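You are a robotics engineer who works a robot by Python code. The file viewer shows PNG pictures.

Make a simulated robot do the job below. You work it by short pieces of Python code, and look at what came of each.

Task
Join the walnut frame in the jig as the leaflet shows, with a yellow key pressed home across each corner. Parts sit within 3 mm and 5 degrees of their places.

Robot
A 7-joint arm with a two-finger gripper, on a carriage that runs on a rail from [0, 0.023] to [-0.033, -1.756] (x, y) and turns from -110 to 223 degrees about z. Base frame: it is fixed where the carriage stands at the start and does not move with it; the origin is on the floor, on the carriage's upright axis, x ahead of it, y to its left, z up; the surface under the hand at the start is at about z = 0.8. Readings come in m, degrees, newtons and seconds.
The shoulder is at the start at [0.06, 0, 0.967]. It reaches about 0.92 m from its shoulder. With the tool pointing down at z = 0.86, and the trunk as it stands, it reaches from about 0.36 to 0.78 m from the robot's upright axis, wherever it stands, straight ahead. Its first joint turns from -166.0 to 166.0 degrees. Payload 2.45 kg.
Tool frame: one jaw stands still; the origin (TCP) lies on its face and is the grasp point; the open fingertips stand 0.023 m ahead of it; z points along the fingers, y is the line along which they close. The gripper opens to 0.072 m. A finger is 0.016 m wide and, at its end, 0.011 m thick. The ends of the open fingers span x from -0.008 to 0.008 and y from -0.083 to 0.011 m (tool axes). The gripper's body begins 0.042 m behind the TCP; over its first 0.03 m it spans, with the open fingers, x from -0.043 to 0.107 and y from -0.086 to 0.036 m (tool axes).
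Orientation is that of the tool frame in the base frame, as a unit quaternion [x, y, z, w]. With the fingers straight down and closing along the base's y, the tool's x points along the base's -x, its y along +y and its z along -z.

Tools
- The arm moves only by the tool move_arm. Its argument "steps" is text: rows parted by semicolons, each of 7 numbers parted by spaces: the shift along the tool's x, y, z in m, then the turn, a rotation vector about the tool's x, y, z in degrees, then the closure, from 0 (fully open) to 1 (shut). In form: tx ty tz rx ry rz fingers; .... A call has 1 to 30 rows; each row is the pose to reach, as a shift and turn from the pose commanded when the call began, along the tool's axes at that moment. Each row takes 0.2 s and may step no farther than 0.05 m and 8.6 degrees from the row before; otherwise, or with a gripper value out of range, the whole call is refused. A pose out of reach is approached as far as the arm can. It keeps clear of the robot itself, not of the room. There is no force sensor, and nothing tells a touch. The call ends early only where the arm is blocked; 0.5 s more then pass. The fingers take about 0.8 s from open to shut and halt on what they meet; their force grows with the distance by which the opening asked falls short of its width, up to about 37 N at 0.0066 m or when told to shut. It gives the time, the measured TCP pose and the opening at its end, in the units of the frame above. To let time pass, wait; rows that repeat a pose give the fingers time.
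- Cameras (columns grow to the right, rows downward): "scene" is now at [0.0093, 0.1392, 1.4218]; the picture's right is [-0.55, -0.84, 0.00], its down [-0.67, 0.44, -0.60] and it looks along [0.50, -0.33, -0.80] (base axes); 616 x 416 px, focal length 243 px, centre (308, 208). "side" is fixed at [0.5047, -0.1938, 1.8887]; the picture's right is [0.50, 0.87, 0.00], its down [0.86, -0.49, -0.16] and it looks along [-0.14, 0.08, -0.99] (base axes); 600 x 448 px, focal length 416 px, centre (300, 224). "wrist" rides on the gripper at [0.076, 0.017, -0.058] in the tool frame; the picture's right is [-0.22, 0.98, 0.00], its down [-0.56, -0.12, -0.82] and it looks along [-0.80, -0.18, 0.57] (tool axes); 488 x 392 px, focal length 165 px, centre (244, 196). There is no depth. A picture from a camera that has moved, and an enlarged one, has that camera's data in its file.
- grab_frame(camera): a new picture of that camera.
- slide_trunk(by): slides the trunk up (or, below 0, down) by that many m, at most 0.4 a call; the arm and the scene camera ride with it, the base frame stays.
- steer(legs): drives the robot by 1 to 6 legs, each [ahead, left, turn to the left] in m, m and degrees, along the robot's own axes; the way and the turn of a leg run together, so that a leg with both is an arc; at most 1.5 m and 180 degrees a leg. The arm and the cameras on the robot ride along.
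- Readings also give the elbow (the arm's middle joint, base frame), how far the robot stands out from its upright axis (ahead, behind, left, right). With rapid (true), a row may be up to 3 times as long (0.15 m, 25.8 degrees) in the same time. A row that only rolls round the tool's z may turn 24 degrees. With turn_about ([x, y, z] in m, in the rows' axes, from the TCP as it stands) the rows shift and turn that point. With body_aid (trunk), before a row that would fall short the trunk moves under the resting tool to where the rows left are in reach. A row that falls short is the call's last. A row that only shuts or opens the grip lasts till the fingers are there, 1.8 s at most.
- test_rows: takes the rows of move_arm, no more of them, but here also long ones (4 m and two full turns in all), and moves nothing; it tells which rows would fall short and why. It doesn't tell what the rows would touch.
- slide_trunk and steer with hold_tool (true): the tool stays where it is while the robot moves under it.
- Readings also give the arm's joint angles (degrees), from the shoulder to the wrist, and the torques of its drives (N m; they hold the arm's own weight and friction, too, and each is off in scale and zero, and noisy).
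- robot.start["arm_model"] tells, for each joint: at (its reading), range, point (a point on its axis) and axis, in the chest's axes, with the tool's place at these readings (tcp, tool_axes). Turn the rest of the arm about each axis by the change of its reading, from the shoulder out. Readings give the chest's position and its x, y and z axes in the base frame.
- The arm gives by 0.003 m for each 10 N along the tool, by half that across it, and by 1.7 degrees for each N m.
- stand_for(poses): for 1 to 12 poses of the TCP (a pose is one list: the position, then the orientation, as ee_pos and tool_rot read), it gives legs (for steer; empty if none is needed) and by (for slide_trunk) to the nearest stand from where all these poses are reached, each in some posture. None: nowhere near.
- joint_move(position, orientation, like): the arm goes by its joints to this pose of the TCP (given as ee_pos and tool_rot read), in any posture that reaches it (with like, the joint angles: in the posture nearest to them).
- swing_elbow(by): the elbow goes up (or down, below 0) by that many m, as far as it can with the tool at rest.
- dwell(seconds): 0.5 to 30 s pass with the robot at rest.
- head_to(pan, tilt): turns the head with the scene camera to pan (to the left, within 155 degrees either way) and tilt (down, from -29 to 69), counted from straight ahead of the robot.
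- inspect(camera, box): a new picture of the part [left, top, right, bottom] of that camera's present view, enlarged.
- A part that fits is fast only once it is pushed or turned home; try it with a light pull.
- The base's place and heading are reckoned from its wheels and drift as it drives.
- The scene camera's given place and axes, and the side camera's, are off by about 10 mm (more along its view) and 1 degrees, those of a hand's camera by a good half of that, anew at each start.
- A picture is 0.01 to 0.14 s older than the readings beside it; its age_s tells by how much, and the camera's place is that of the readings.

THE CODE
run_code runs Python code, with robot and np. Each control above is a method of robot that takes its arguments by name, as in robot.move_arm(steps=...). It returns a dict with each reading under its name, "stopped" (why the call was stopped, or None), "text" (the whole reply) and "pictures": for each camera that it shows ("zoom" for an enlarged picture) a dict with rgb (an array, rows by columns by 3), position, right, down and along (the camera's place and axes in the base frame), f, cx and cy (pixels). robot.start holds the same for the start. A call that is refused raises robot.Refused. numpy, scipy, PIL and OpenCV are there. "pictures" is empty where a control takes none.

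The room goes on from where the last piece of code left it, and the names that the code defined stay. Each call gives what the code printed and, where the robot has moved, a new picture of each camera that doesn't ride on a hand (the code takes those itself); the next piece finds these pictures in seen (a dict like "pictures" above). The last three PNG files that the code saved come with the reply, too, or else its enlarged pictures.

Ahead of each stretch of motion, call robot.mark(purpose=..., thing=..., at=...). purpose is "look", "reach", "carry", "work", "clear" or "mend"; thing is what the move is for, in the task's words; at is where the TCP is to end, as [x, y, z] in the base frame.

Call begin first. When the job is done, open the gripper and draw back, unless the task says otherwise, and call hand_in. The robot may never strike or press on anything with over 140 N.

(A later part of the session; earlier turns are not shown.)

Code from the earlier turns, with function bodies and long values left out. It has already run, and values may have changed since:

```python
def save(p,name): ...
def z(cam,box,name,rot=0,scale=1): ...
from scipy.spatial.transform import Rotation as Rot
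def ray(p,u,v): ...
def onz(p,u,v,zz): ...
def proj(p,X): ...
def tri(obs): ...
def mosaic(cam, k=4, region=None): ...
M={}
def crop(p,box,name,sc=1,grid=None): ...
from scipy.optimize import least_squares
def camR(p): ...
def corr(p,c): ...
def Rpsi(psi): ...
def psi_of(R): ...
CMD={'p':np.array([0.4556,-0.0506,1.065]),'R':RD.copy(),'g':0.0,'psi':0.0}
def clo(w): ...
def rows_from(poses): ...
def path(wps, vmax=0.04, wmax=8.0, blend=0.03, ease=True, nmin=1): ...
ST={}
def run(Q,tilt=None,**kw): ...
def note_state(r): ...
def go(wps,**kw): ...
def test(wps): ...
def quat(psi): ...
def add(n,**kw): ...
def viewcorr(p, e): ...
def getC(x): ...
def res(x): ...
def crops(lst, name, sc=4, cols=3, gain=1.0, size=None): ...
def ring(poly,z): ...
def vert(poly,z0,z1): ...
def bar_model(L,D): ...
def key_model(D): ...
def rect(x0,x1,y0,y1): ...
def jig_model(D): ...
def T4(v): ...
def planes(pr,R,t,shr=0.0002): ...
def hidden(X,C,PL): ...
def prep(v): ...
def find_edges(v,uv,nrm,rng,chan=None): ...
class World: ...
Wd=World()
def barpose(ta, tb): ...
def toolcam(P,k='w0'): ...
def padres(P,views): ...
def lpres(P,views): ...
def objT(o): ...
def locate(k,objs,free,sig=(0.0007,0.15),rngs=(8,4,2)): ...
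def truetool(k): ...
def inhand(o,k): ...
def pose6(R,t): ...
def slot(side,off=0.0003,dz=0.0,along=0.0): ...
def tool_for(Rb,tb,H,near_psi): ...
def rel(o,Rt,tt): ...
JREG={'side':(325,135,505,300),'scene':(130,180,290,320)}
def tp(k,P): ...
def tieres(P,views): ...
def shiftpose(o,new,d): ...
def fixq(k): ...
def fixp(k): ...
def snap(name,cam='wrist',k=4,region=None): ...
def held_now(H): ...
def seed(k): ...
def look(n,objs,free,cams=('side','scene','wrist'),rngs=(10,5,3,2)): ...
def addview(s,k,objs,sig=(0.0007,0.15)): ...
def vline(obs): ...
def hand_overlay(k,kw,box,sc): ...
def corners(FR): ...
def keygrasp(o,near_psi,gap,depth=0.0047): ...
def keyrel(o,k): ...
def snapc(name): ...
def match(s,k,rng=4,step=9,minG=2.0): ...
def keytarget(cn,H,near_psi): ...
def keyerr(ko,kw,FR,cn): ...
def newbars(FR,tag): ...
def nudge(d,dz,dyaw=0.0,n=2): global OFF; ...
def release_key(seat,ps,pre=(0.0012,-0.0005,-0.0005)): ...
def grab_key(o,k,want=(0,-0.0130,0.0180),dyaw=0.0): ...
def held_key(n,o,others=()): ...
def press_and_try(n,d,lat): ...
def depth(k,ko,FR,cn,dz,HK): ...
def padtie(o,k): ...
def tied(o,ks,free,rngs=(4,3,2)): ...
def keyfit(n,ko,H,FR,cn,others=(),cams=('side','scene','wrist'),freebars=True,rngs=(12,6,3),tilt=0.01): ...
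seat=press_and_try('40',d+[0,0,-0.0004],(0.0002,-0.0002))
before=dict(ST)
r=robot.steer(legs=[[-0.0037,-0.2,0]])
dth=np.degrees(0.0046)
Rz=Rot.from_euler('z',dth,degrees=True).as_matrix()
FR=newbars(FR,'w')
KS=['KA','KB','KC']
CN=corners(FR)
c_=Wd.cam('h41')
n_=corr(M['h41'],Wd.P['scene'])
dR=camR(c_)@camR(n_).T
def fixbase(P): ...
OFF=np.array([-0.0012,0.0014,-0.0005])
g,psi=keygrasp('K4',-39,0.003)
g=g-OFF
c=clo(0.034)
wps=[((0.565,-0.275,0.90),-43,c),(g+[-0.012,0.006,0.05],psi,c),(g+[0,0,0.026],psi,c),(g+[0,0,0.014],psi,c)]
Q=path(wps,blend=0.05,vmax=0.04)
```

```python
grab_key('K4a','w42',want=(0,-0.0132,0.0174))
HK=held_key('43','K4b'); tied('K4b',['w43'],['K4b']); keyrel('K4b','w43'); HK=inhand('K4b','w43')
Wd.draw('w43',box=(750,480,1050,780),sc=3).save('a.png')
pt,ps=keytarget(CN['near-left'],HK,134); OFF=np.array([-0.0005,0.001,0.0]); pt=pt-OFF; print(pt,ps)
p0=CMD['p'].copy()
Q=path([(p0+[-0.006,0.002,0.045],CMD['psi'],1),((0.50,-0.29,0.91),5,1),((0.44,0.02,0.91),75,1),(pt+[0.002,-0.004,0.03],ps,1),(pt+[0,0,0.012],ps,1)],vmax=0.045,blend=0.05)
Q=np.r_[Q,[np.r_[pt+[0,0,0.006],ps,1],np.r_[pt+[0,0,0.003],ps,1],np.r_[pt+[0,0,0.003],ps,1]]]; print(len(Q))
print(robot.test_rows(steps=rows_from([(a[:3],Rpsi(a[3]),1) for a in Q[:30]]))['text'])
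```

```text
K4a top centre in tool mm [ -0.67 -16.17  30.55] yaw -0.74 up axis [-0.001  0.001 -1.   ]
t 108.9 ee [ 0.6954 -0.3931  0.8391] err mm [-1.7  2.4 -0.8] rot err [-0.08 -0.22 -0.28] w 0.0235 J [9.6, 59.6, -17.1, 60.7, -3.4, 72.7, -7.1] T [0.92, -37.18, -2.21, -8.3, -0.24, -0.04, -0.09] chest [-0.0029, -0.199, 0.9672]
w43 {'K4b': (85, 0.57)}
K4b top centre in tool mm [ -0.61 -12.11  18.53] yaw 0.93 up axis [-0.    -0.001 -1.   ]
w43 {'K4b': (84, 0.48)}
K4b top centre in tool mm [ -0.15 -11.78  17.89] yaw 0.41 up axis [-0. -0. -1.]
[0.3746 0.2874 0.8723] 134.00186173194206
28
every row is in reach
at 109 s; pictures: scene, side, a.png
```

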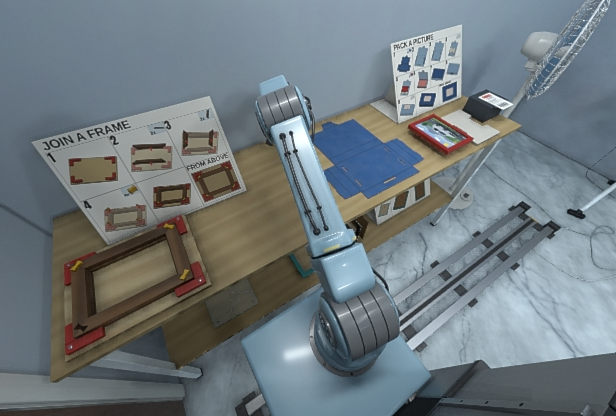

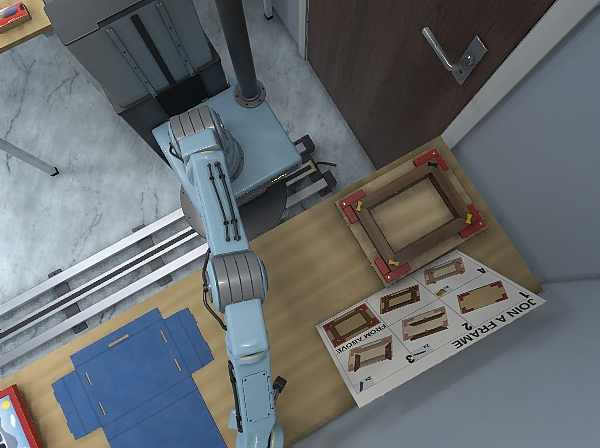

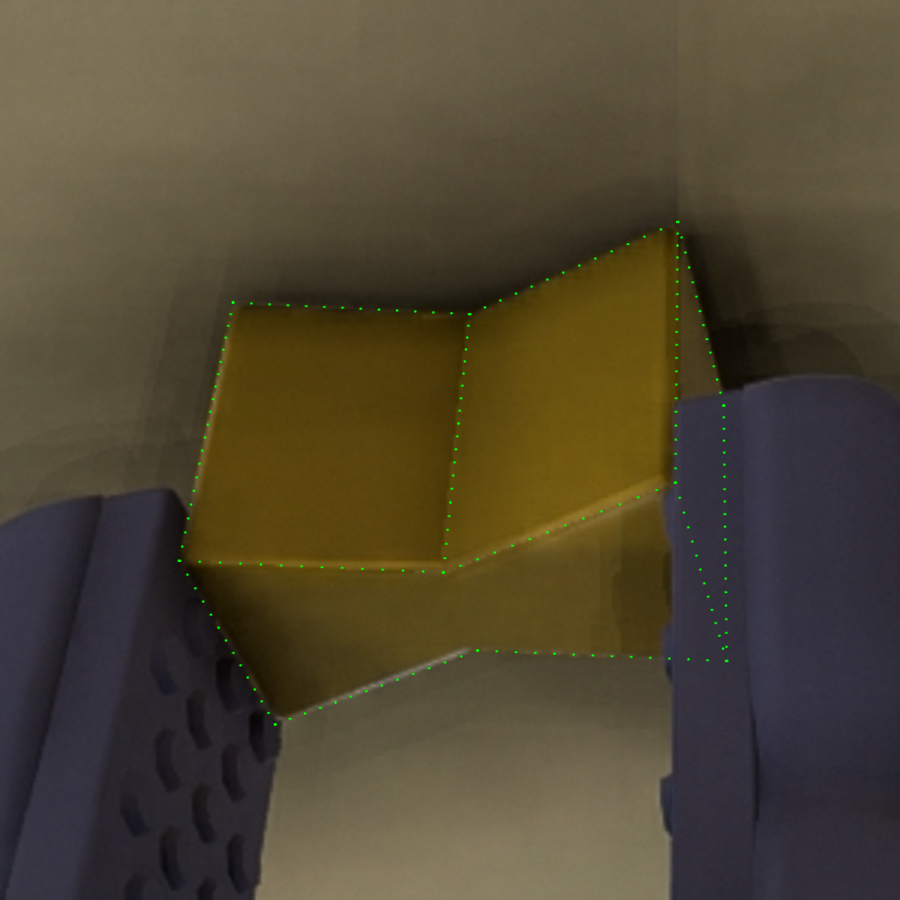

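```python
robot.mark(purpose='carry',thing='fourth yellow key',at=(pt-[0,0,0.013]).tolist())
run(Q); print(ST['elbow'])
JREG['scene']=(55,205,225,365); FR=newbars(FR,'x')
d,yaw=keyfit('44','K4x',HK,FR,'near-left',others=KS,rngs=(16,8,4))
Wd.draw('w44').save('a.png'); Wd.draw('w44',box=(650,380,1150,780),sc=3,gain=1.6).save('b.png')
crops([('w44',900,600,110)],'c.png',6,1,2.0)
```

```text
t 114.6 ee [0.374  0.2901 0.8729] err mm [-0.6  2.7 -2.4] rot err [ 0.23 -0.35 -0.16] w 0.0235 J [-41.7, 46.0, 24.7, 86.3, -39.0, 61.2, -76.5] T [0.41, -32.42, 1.92, -7.73, -0.28, -0.26, -0.12] chest [-0.0028, -0.1989, 0.9675]
[0.2815, 0.0221, 1.2243]
s44 {'K4x': (15, 2.16), 'L1xj': (145, 0.92), 'L2xj': (158, 0.75), 'S1xj': (148, 0.23), 'S2xj': (143, 0.63), 'J': (212, 0.24), 'KA': (18, 0.16), 'KB': (22, 0.2), 'KC': (18, 0.19)}
h44 {'K4x': (3, 0.88), 'L1xj': (113, 0.16), 'L2xj': (80, 0.58), 'S1xj': (20, 0.42), 'S2xj': (105, 0.57), 'J': (163, 0.33), 'KA': (15, 0.58), 'KB': (22, 0.37)}
w44 {'K4x': (45, 0.7), 'L1xj': (113, 1.22), 'S2xj': (69, 1.3), 'J': (24, 0.22)}
s44 {'K4x': (12, 1.36), 'L1xj': (144, 0.26), 'L2xj': (157, 0.7), 'S1xj': (147, 0.22), 'S2xj': (140, 0.63), 'J': (212, 0.24), 'KA': (18, 0.16), 'KB': (22, 0.2), 'KC': (18, 0.19)}
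h44 {'K4x': (2, 1.2), 'L1xj': (112, 0.16), 'L2xj': (69, 0.48), 'S1xj': (19, 0.28), 'S2xj': (105, 0.51), 'J': (163, 0.31), 'KA': (15, 0.57), 'KB': (22, 0.31)}
w44 {'K4x': (45, 0.81), 'L1xj': (77, 0.55), 'S2xj': (50, 0.57), 'J': (24, 0.16)}
near-right [0.378  0.0677 0.835 ] gap 0.43 shear -0.07 axis -46.2
far-right [0.5471 0.0641 0.835 ] gap 0.67 shear -0.14 axis 43.8
far-left [0.5514 0.2932 0.835 ] gap 1.17 shear 0.21 axis 133.8
near-left [0.3825 0.2968 0.835 ] gap 0.25 shear 0.94 axis -136.2
key bottom off pocket: xyz [-0.6   0.76 -0.92] along key -0.09 across -0.97 yaw -0.21 up [-0.007 -0.007  1.   ] true-cmd [-1.46  1.71 -3.95]
K4x top centre in tool mm [ -0.01 -11.78  18.  ] yaw 0.41 up axis [ 0.002 -0.001 -1.   ]
at 115 s; pictures: scene, side, a.png, b.png, c.png
```

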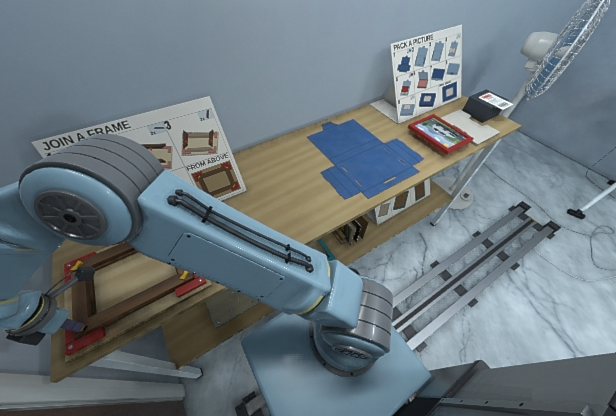

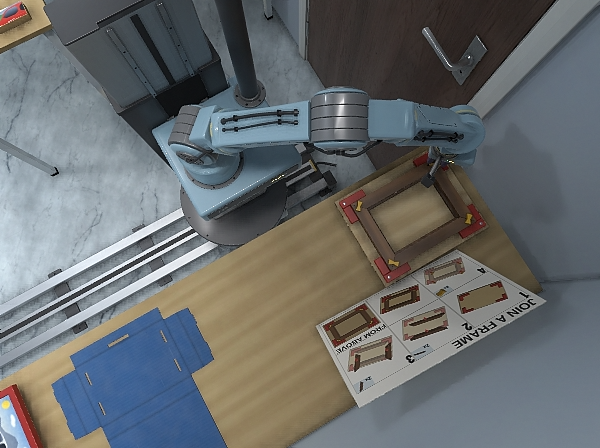

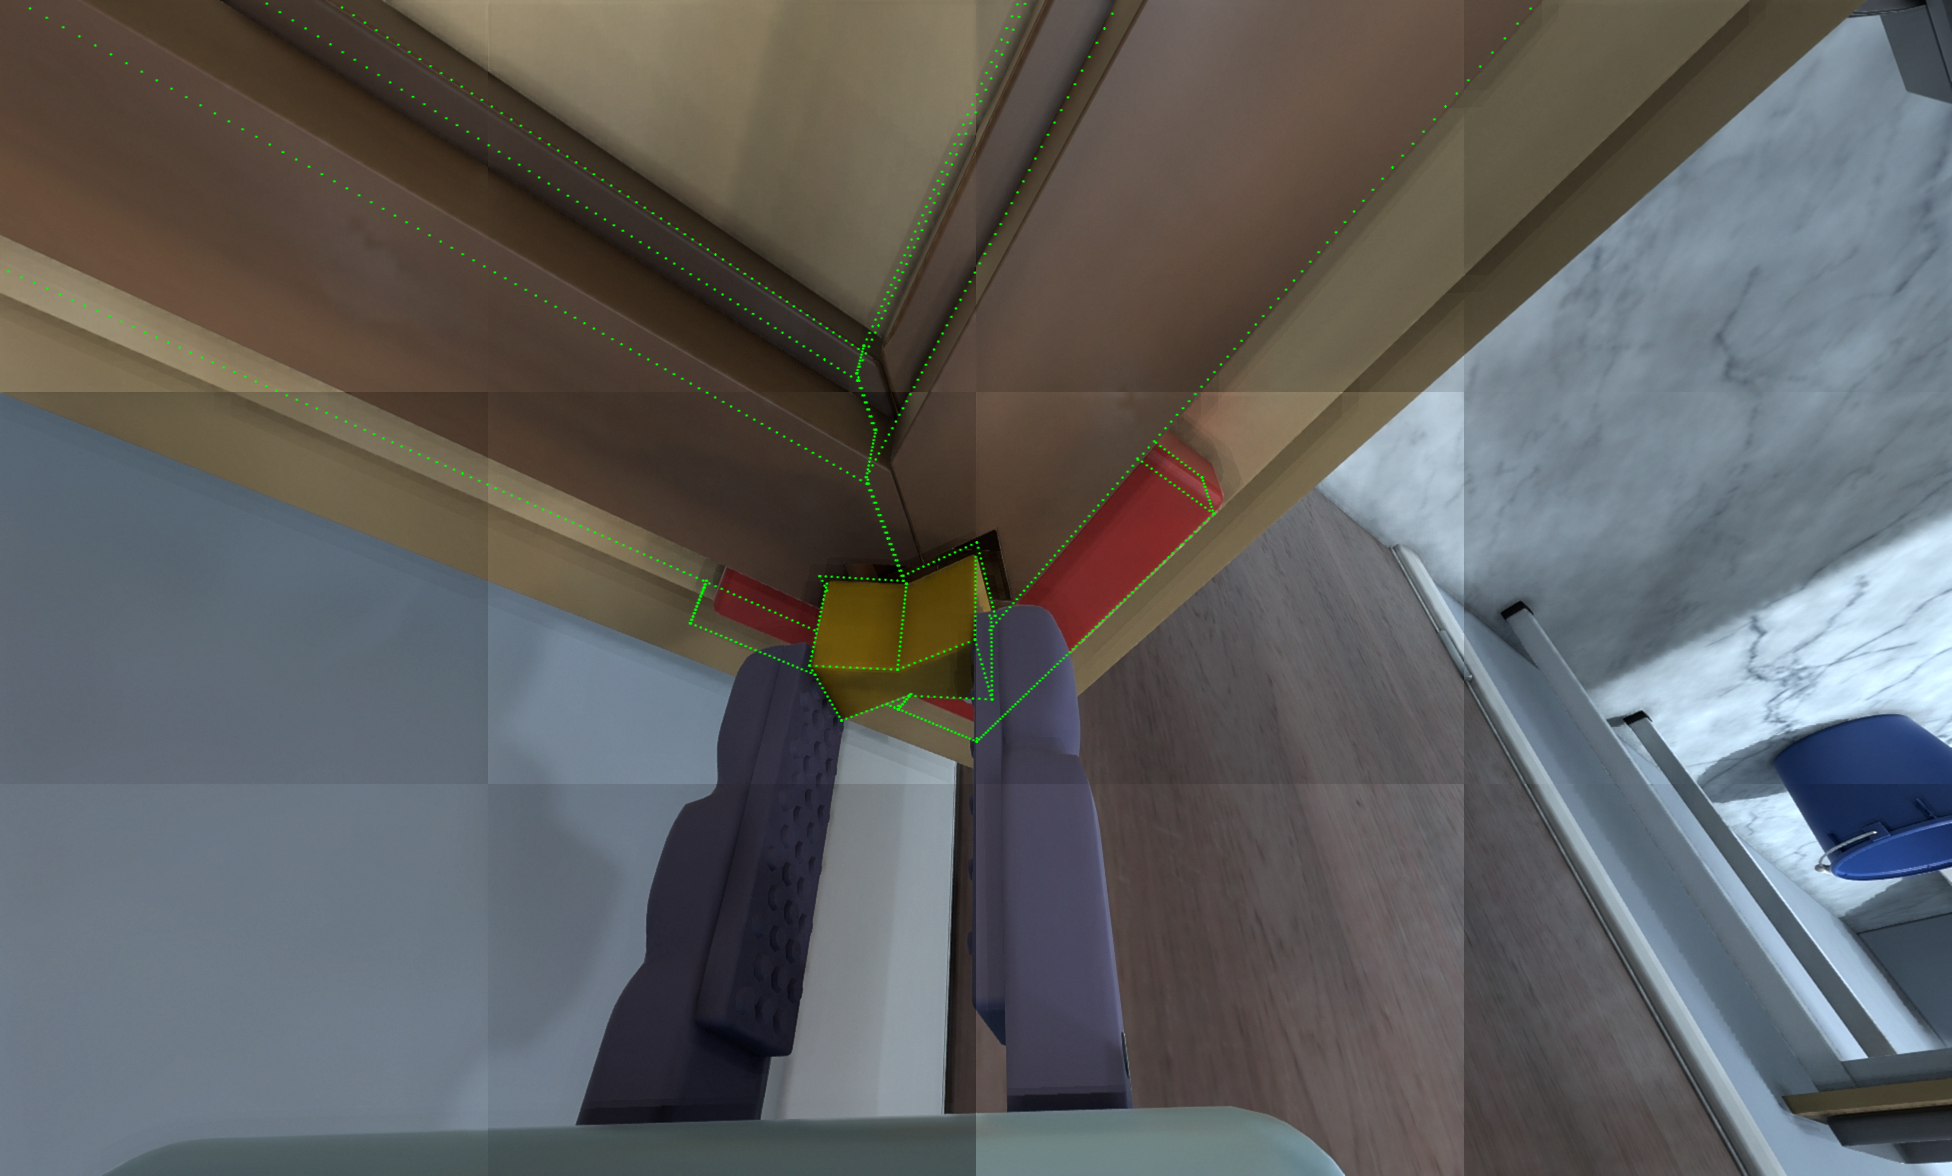

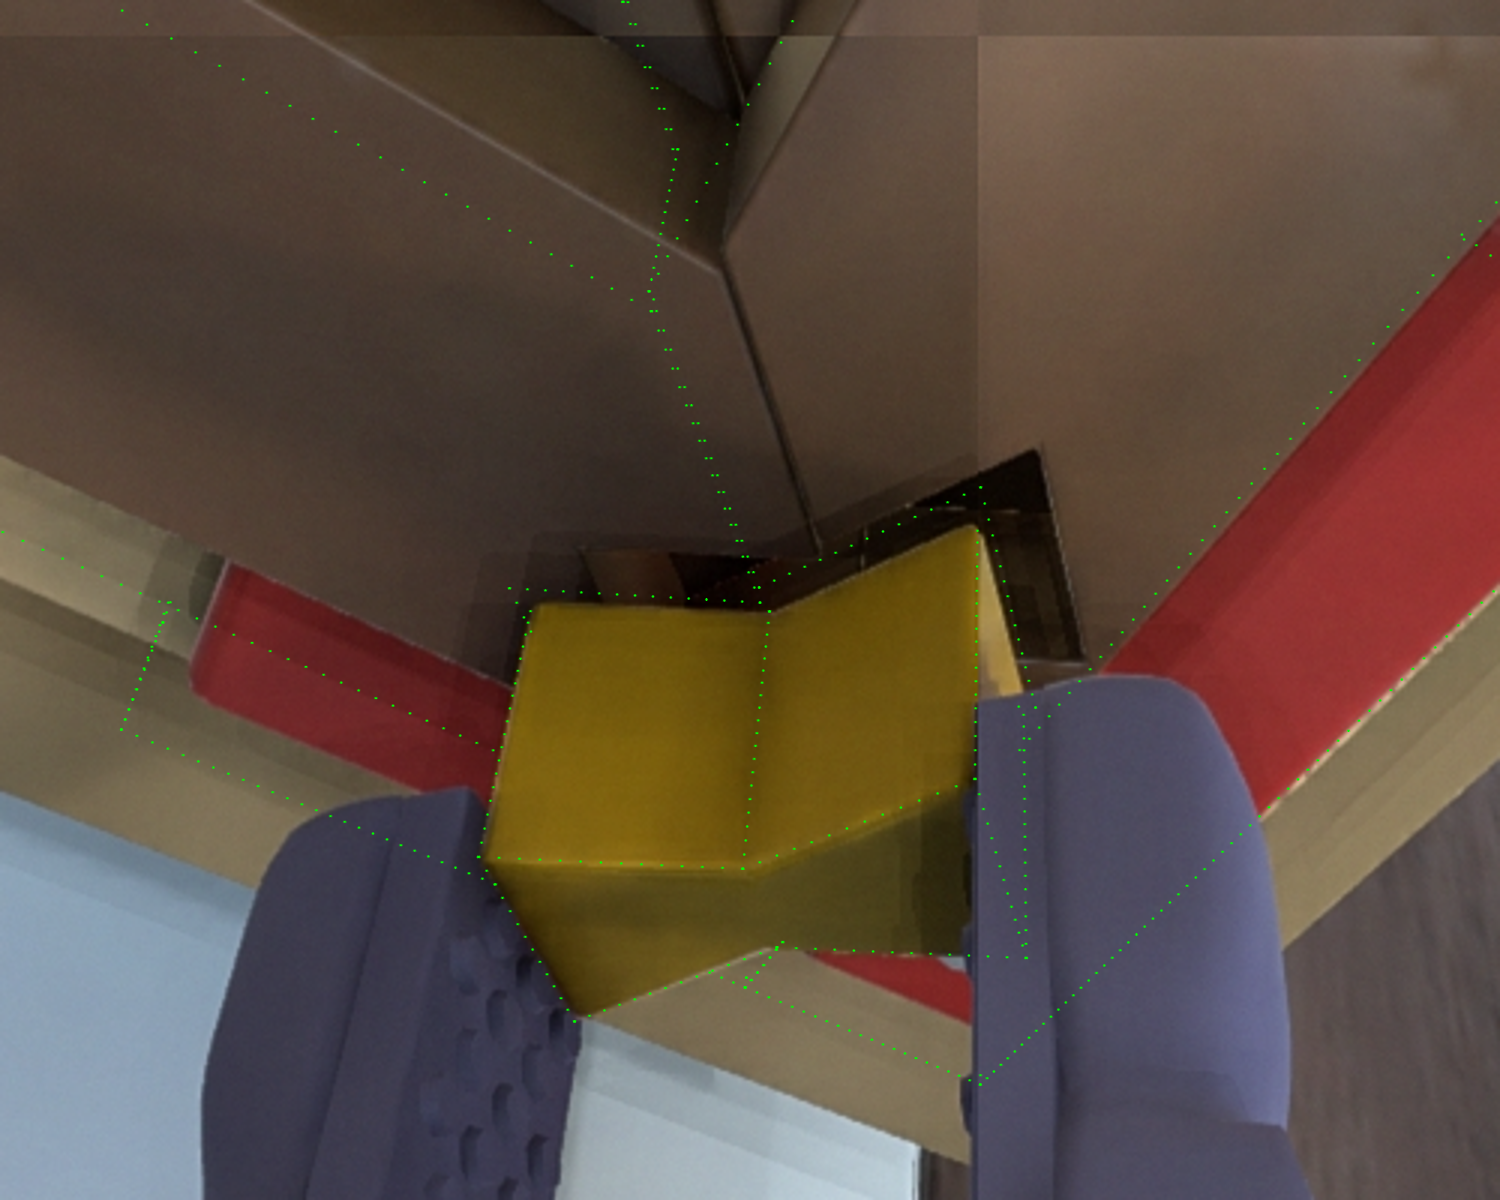

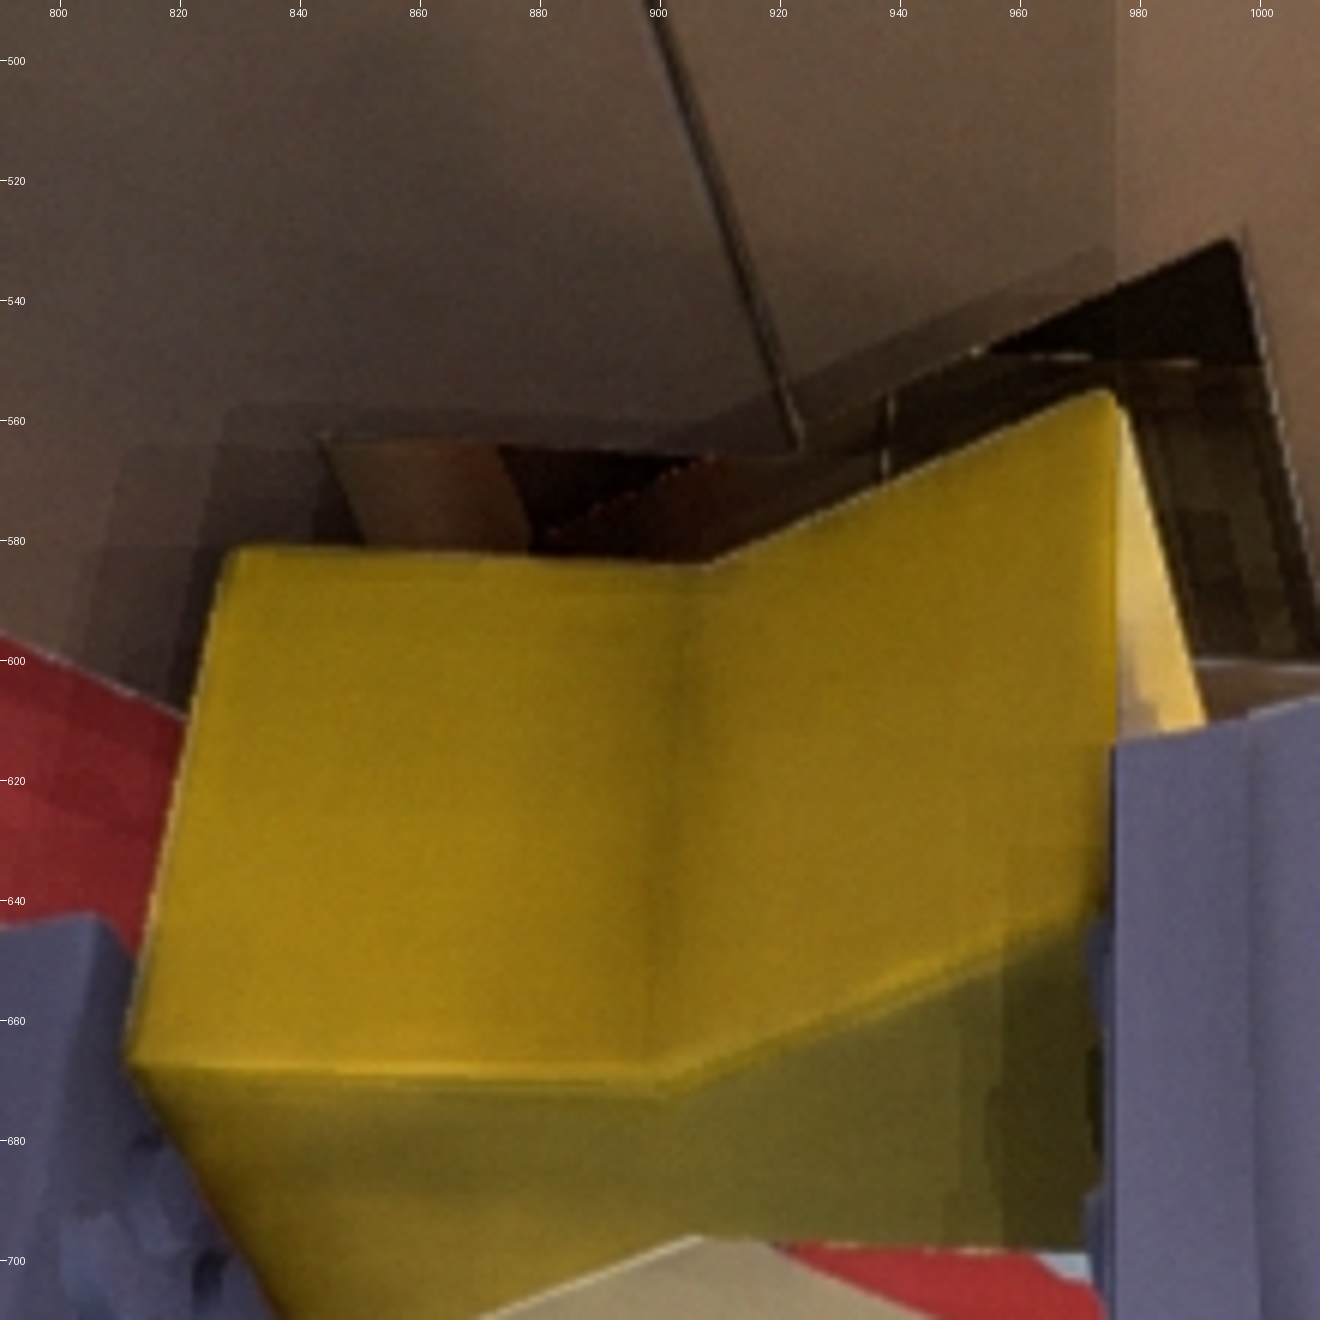

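```python
FRw=[o.replace('x','w') for o in FR]
for a,b in zip(FR,FRw): Wd.P[a]=Wd.P[b].copy()
def barpts(o):
    R,t=Wd.pose(o); E=Wd.model(o,Wd.P)[1]; return E[:12,0]@R.T+t
S2p,L1p=barpts(FR[3]),barpts(FR[0])   # 2..5: pocket at +u, 6: inner corner; 7: inner corner, 8..11: pocket at -u
def init_view(k,pairs):
    def f(e):
        P=dict(Wd.P); P['e_'+k]=np.r_[e,0,0,0]; c=Wd.cam(k,P); return np.concatenate([proj(c,X)-uv for X,uv in pairs])
    s_=least_squares(f,np.zeros(3),x_scale=0.001); Wd.P['e_'+k]=np.r_[s_.x,0,0,0]; print(s_.x*1000,np.round(s_.fun,1))
init_view('w44',[(S2p[4],(843.5,562)),(S2p[5],(923,566)),(L1p[9],(997,528)),(L1p[10],(1012,601)),(S2p[6],(890,471)),(L1p[7],(892,464))])
Wd.prior['e_w44']=(np.zeros(6),np.array([0.002]*3+[0.004]*3))
p,Rr=truetool('w44'); Wd.P['K4x']=pose6(Rr@HK[0],p+Rr@HK[1])
Wd.views['w44']=FR+['J']
for rr in(8,5,3): Wd.match('w44',rr); Wd.fit([],['w44'],verbose=False)
p,Rr=truetool('w44'); Wd.P['K4x']=pose6(Rr@HK[0],p+Rr@HK[1]); Wd.views['w44']=['K4x']+FR+['J']
tied('K4x',['s44','h44','w44'],['K4x']+FR,(4,3,2))
d,yaw=keyerr('K4x','w44',FR,'near-left')
Wd.draw('w44').save('a.png'); Wd.draw('w44',box=(650,380,1150,780),sc=3,gain=1.6).save('b.png'); Wd.draw('s44',box=(560,80,760,260),sc=5).save('c.png')
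```

```text
[ 2.3257 -0.9316  2.8689] [-0.8  0.3  0.4  0.5 -0.5 -0.3  0.6 -0.9  0.9  0.2 -0.5  0.3]
s44 {'K4x': (20, 0.35), 'L1xj': (144, 0.31), 'L2xj': (157, 0.71), 'S1xj': (147, 0.23), 'S2xj': (140, 0.64), 'J': (212, 0.24), 'KA': (18, 0.16), 'KB': (22, 0.2), 'KC': (18, 0.19)}
h44 {'K4x': (6, 0.25), 'L1xj': (113, 0.2), 'L2xj': (70, 0.5), 'S1xj': (19, 0.3), 'S2xj': (99, 0.41), 'J': (163, 0.35), 'KA': (16, 0.54), 'KB': (22, 0.35)}
w44 {'K4x': (67, 0.63), 'L1xj': (165, 0.37), 'S2xj': (154, 0.23), 'J': (46, 0.36)}
near-right [0.378  0.0676 0.835 ] gap 0.40 shear 0.02 axis -46.2
far-right [0.5471 0.0641 0.835 ] gap 0.68 shear -0.09 axis 43.8
far-left [0.5516 0.2932 0.835 ] gap 0.96 shear -0.01 axis 133.8
near-left [0.3827 0.2968 0.835 ] gap 0.50 shear 0.84 axis -136.2
key bottom off pocket: xyz [2.1  1.98 3.29] along key -2.89 across 0.02 yaw -0.30 up [-0.002 -0.007  1.   ] true-cmd [1.59 2.93 0.33]
K4x top centre in tool mm [ -0.04 -11.78  18.02] yaw 0.4 up axis [ 0.005 -0.001 -1.   ]
at 115 s; pictures: a.png, b.png, c.png
```

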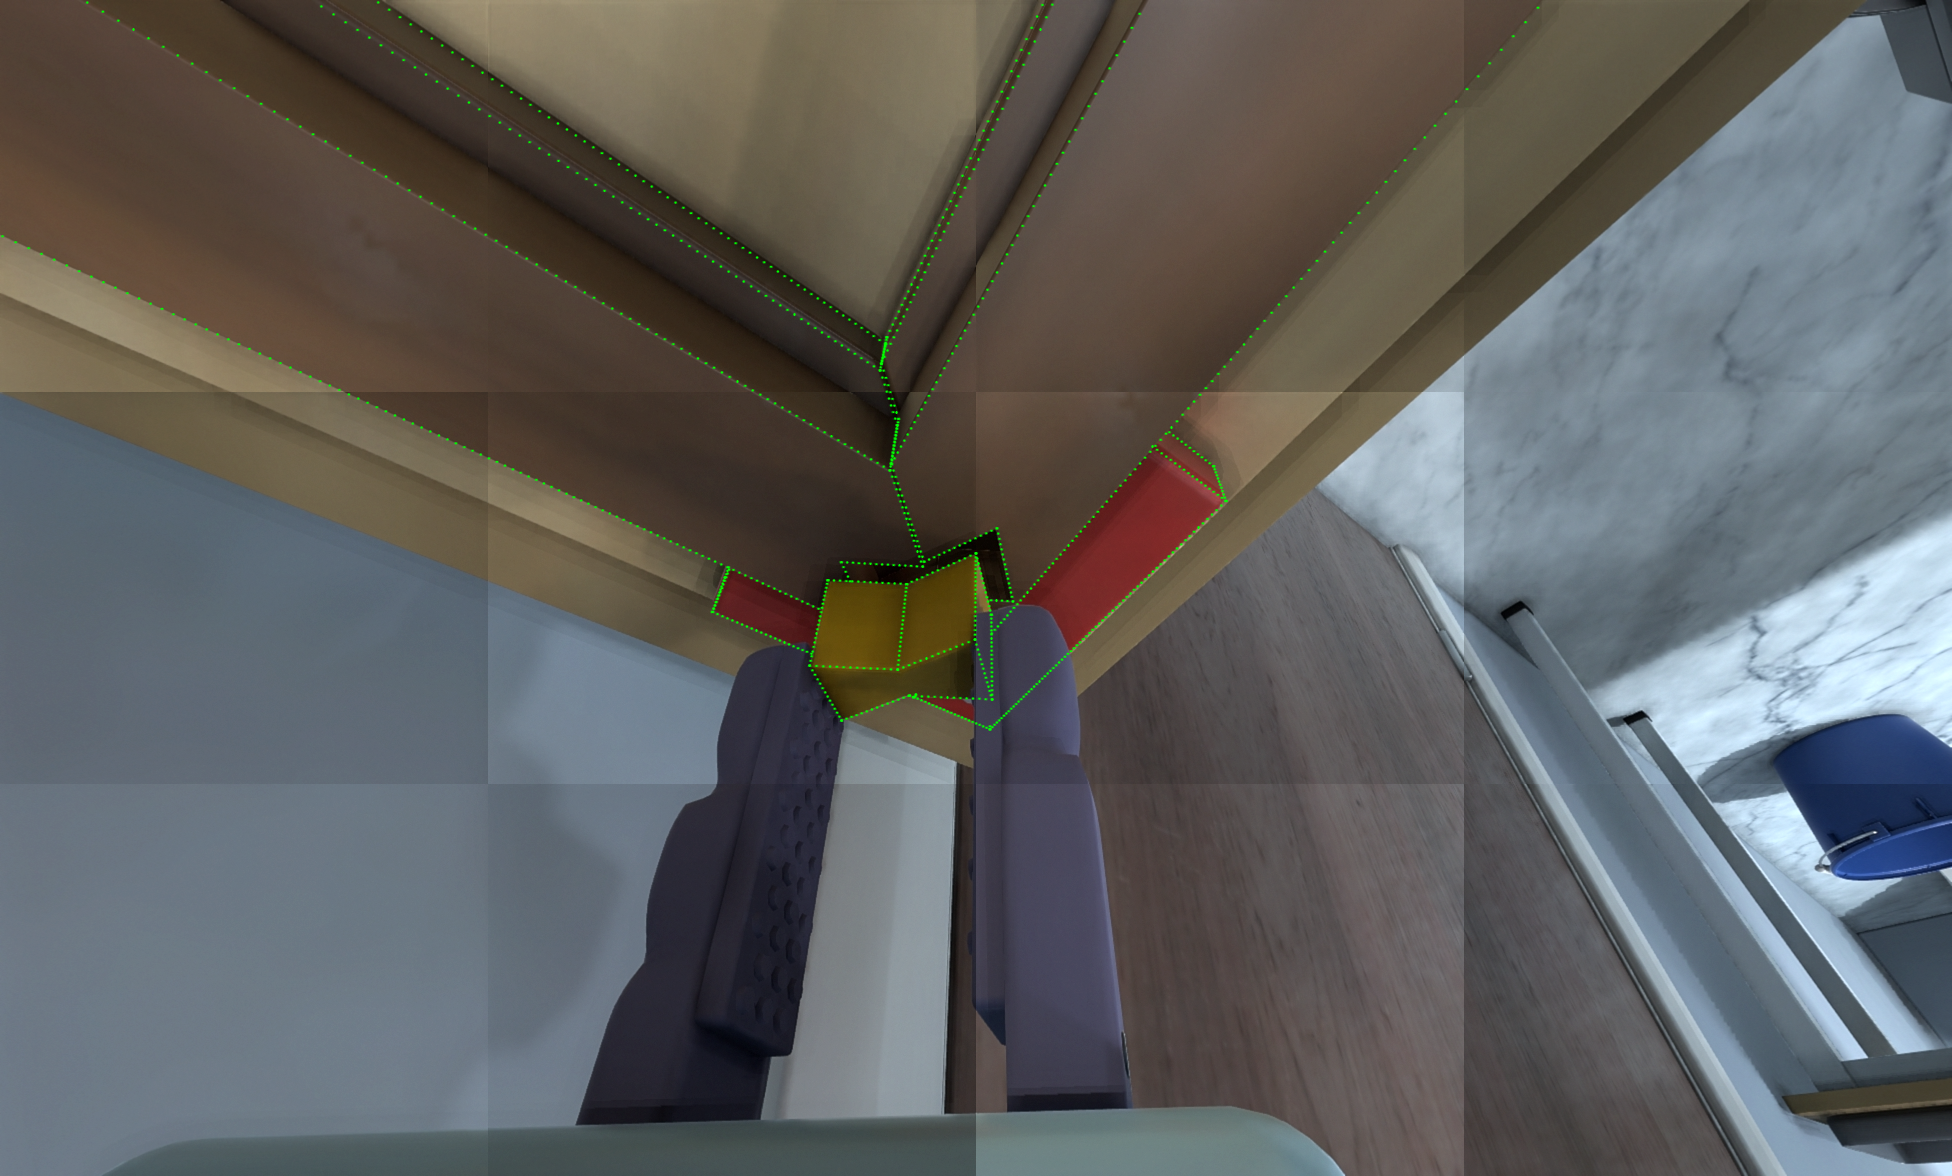

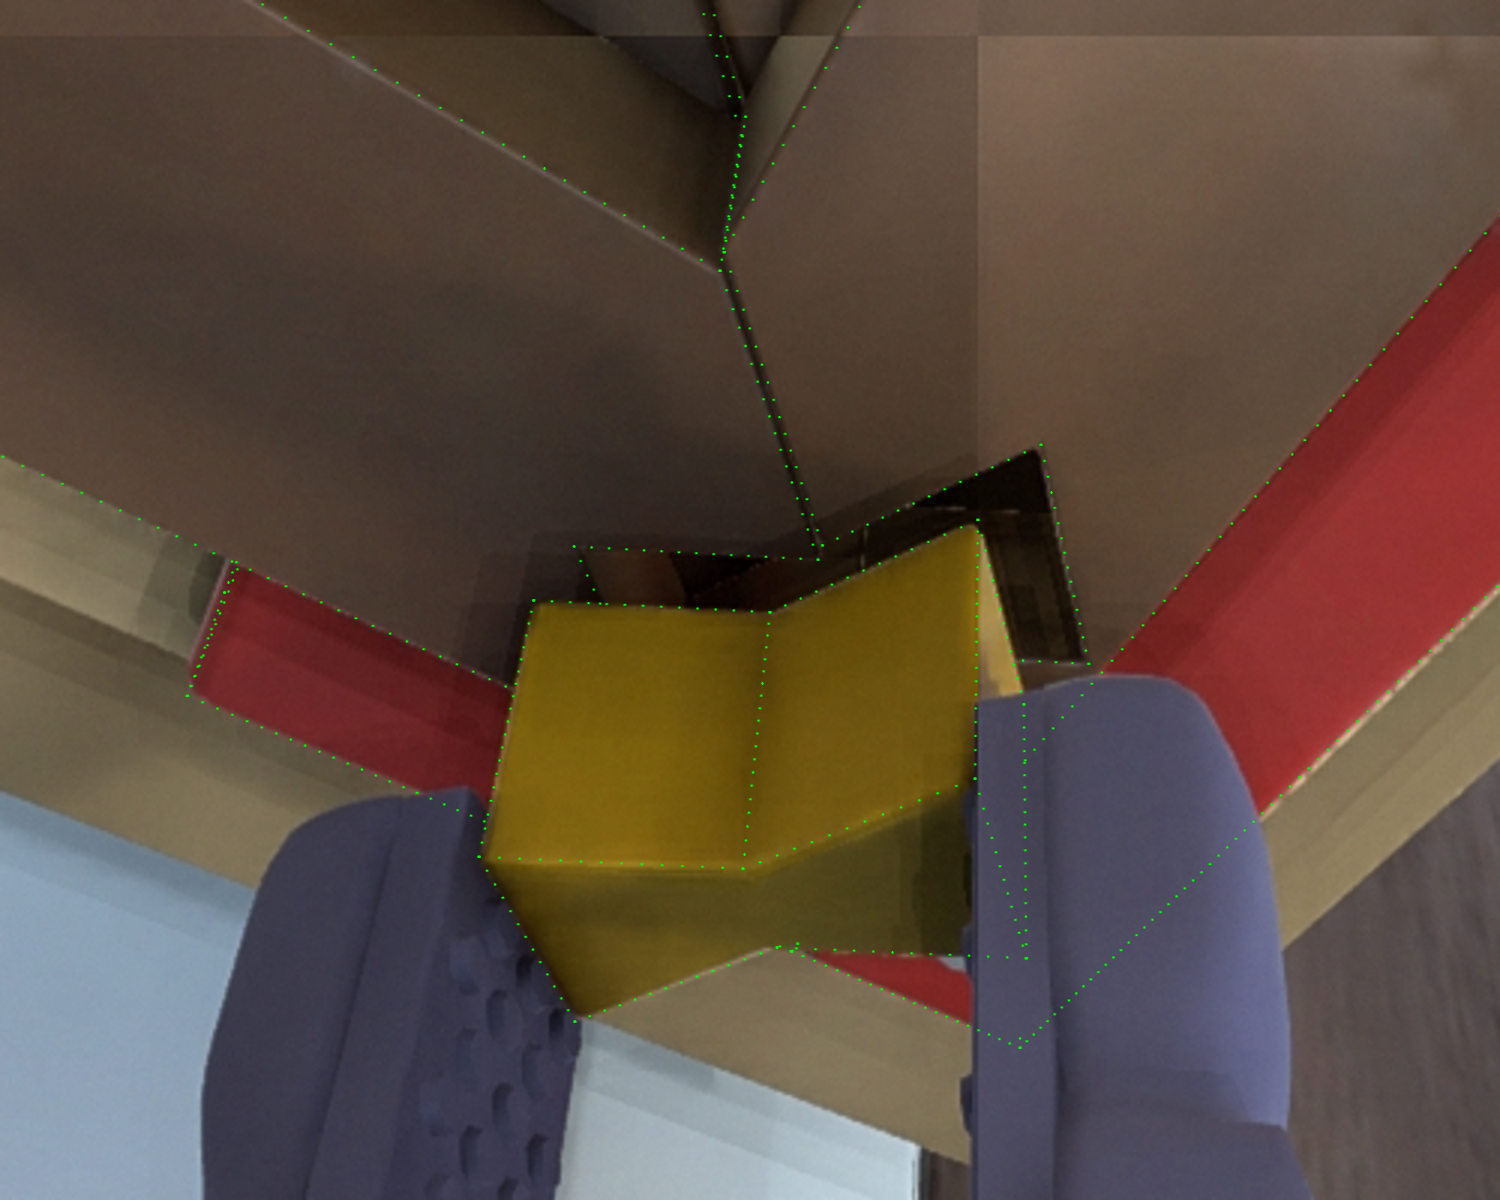

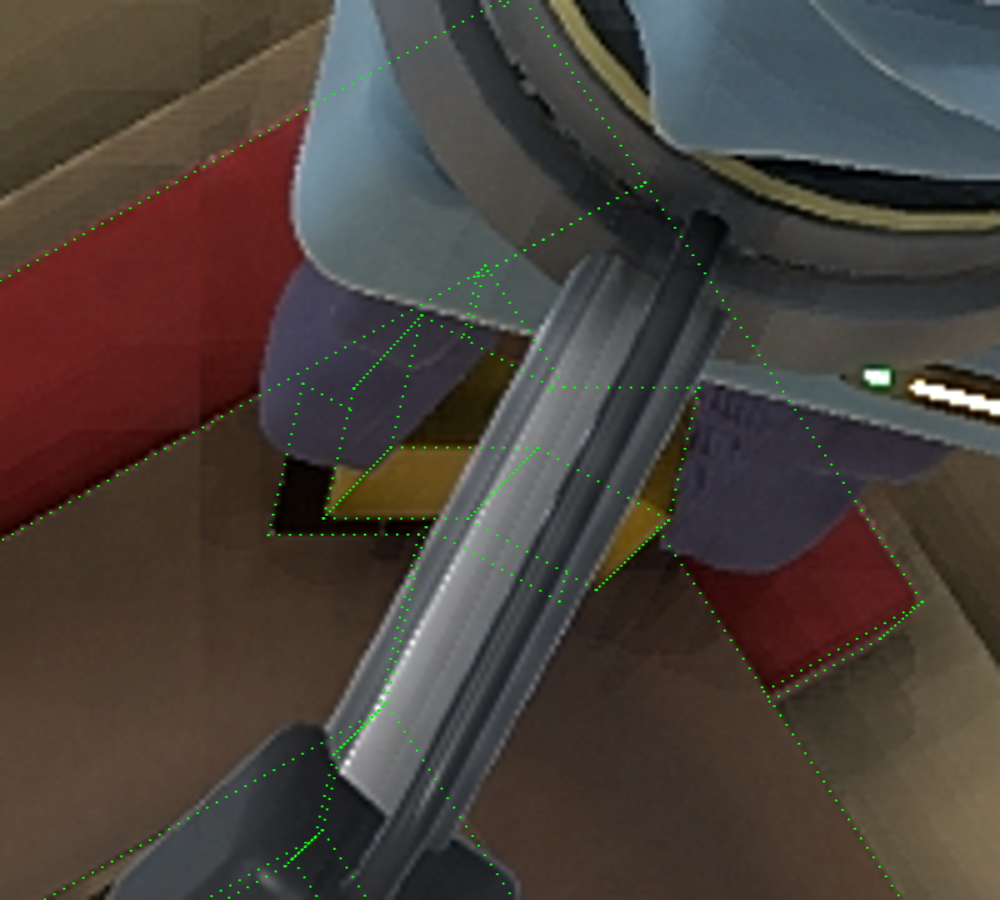

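```python
HK=inhand('K4x','w44'); OFF=truetool('w44')[0]-CMD['p']; print(OFF)
nudge(d,-0.002)
d,yaw=keyfit('45','K4y',HK,FR,'near-left',cams=('wrist',),freebars=False,rngs=(10,5,3),tilt=0.004)
Wd.draw('w45',box=(650,380,1150,780),sc=3,gain=1.6).save('b.png')
```

```text
[0.0016 0.0029 0.0003]
t 115.3 ee [0.3727 0.2881 0.8722] err mm [ 0.2  2.7 -1.1] rot err [ 0.23 -0.35 -0.16] w 0.0235 J [-41.7, 45.8, 24.7, 87.1, -38.9, 60.5, -75.9] T [0.91, -30.89, 1.93, -8.11, -0.16, -0.17, -0.14] chest [-0.0029, -0.199, 0.9675]
w45 {'K4y': (64, 0.4), 'L1xj': (159, 0.31), 'S2xj': (154, 0.29), 'J': (48, 0.6)}
w45 {'K4y': (66, 0.63), 'L1xj': (159, 0.26), 'S2xj': (153, 0.3), 'J': (49, 0.6)}
near-right [0.378  0.0676 0.835 ] gap 0.40 shear 0.02 axis -46.2
far-right [0.5471 0.0641 0.835 ] gap 0.68 shear -0.09 axis 43.8
far-left [0.5516 0.2932 0.835 ] gap 0.96 shear -0.01 axis 133.8
near-left [0.3827 0.2968 0.835 ] gap 0.50 shear 0.84 axis -136.2
key bottom off pocket: xyz [-0.32  0.11  0.4 ] along key 0.15 across -0.30 yaw -0.23 up [-0.001 -0.006  1.   ] true-cmd [ 1.28  3.1  -0.63]
K4y top centre in tool mm [  0.01 -11.78  17.94] yaw 0.33 up axis [ 0.005 -0.002 -1.   ]
at 115 s; pictures: scene, side, b.png
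```

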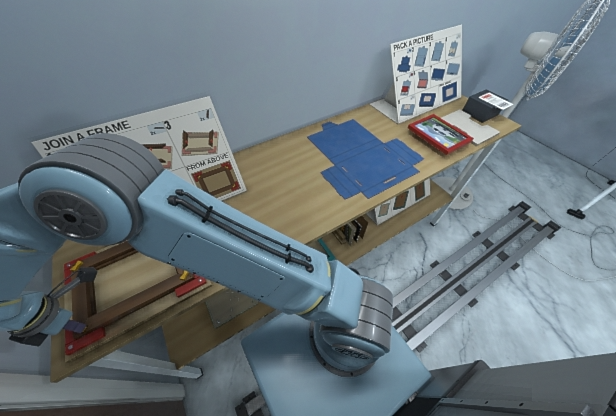

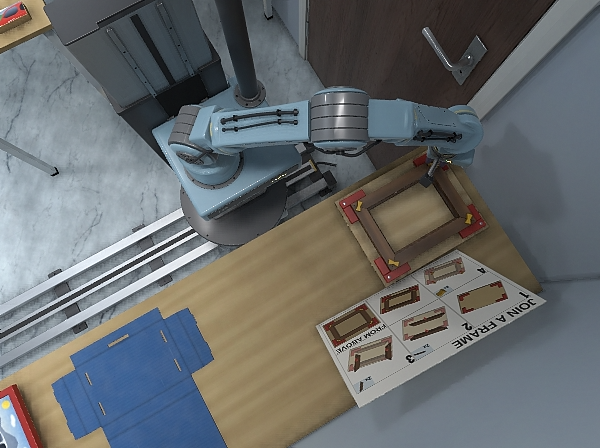

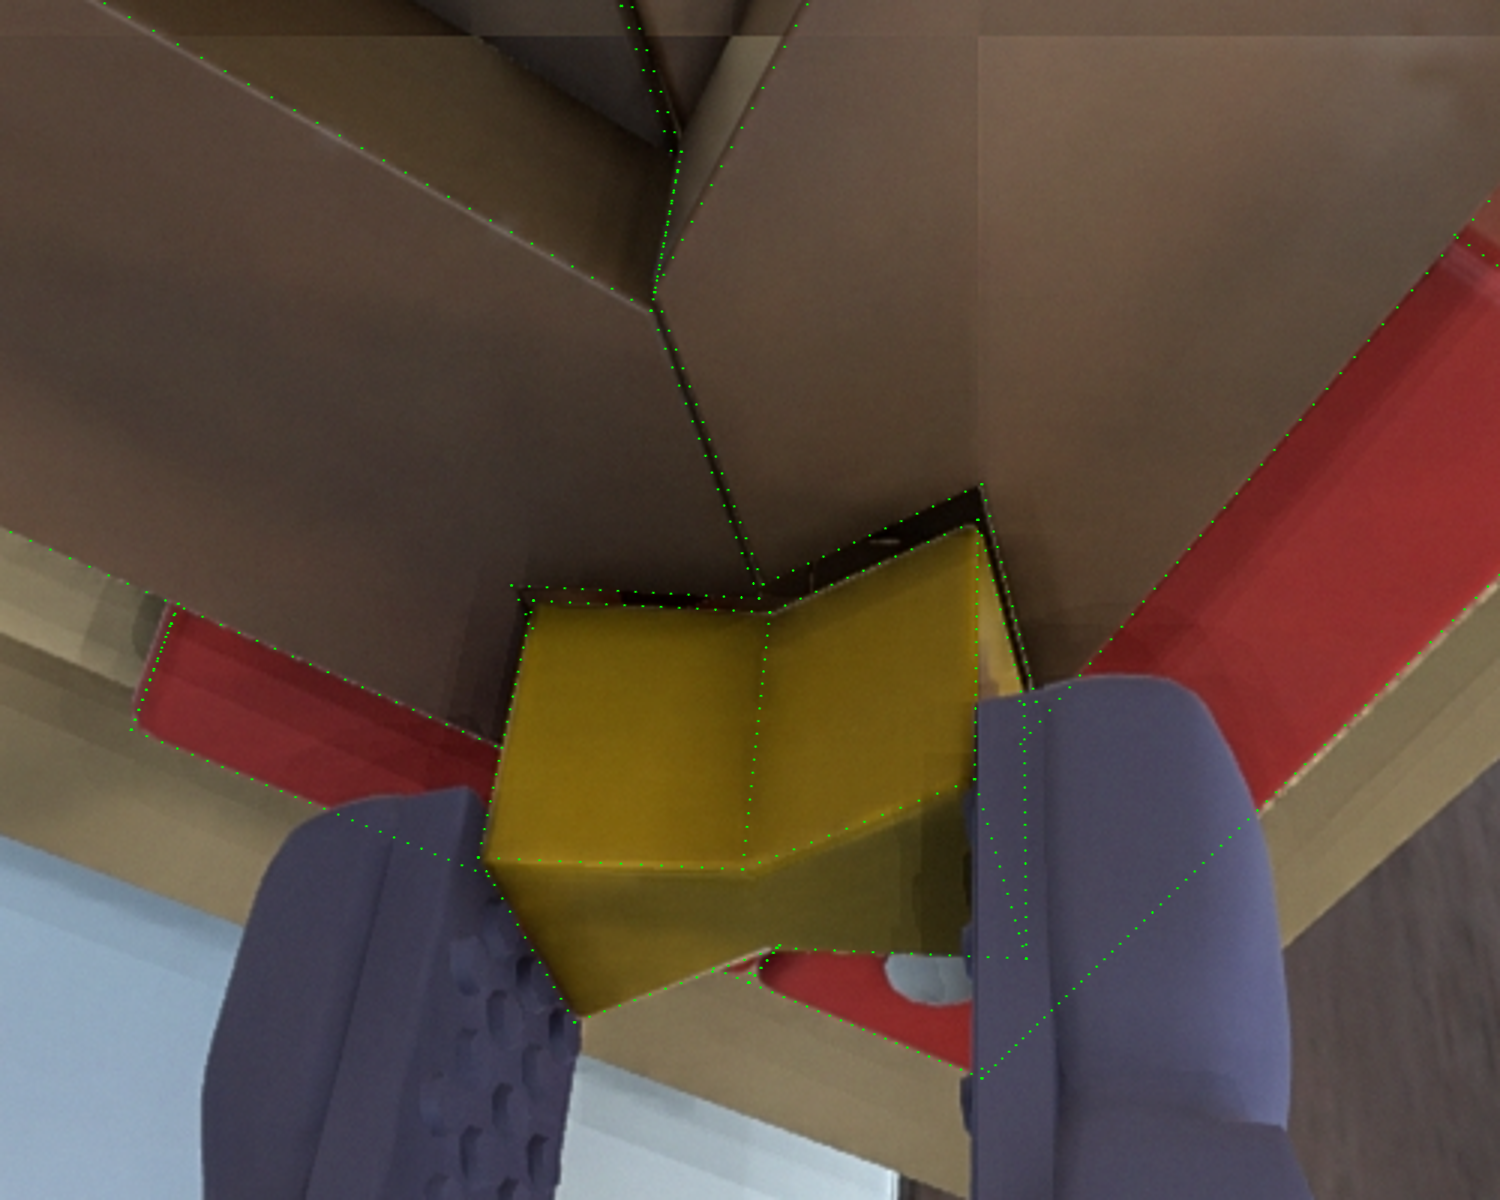

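```python
HK=inhand('K4y','w45'); OFF=truetool('w45')[0]-CMD['p']
robot.mark(purpose='work',thing='fourth yellow key',at=(CMD['p']+[0,0,-0.0137]).tolist())
p0=CMD['p']+[0.00025,-0.0001,0]; ps=CMD['psi']+0.15
run([np.r_[p0+[0,0,-z],ps,1] for z in (0.0006,0.0018,0.0032,0.0045)])
d,yaw=keyfit('46','K4z',HK,FR,'near-left',cams=('wrist',),freebars=False,rngs=(10,5,3),tilt=0.004)
Wd.draw('w46',box=(650,380,1150,780),sc=3,gain=1.6).save('b.png')
```

```text
t 116.4 ee [0.3716 0.2874 0.8677] err mm [-1.1  2.1 -1.1] rot err [ 0.21 -0.09  0.2 ] w 0.0235 J [-41.6, 46.1, 24.7, 87.3, -39.0, 60.0, -76.1] T [0.65, -32.65, 2.5, -7.53, -0.22, -0.34, -0.1] chest [-0.0029, -0.199, 0.9675]
w46 {'K4z': (42, 0.66), 'L1xj': (156, 0.65), 'S2xj': (159, 0.38), 'J': (51, 0.45)}
w46 {'K4z': (41, 0.41), 'L1xj': (149, 0.42), 'S2xj': (158, 0.38), 'J': (49, 0.36)}
near-right [0.378  0.0676 0.835 ] gap 0.40 shear 0.02 axis -46.2
far-right [0.5471 0.0641 0.835 ] gap 0.68 shear -0.09 axis 43.8
far-left [0.5516 0.2932 0.835 ] gap 0.96 shear -0.01 axis 133.8
near-left [0.3827 0.2968 0.835 ] gap 0.50 shear 0.84 axis -136.2
key bottom off pocket: xyz [-0.3   0.41 -4.03] along key -0.07 across -0.50 yaw 0.08 up [-0.001 -0.008  1.   ] true-cmd [ 1.05  3.4  -0.81]
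K4z top centre in tool mm [  0.03 -11.78  17.72] yaw 0.39 up axis [ 0.006 -0.002 -1.   ]
at 116 s; pictures: scene, side, b.png
```

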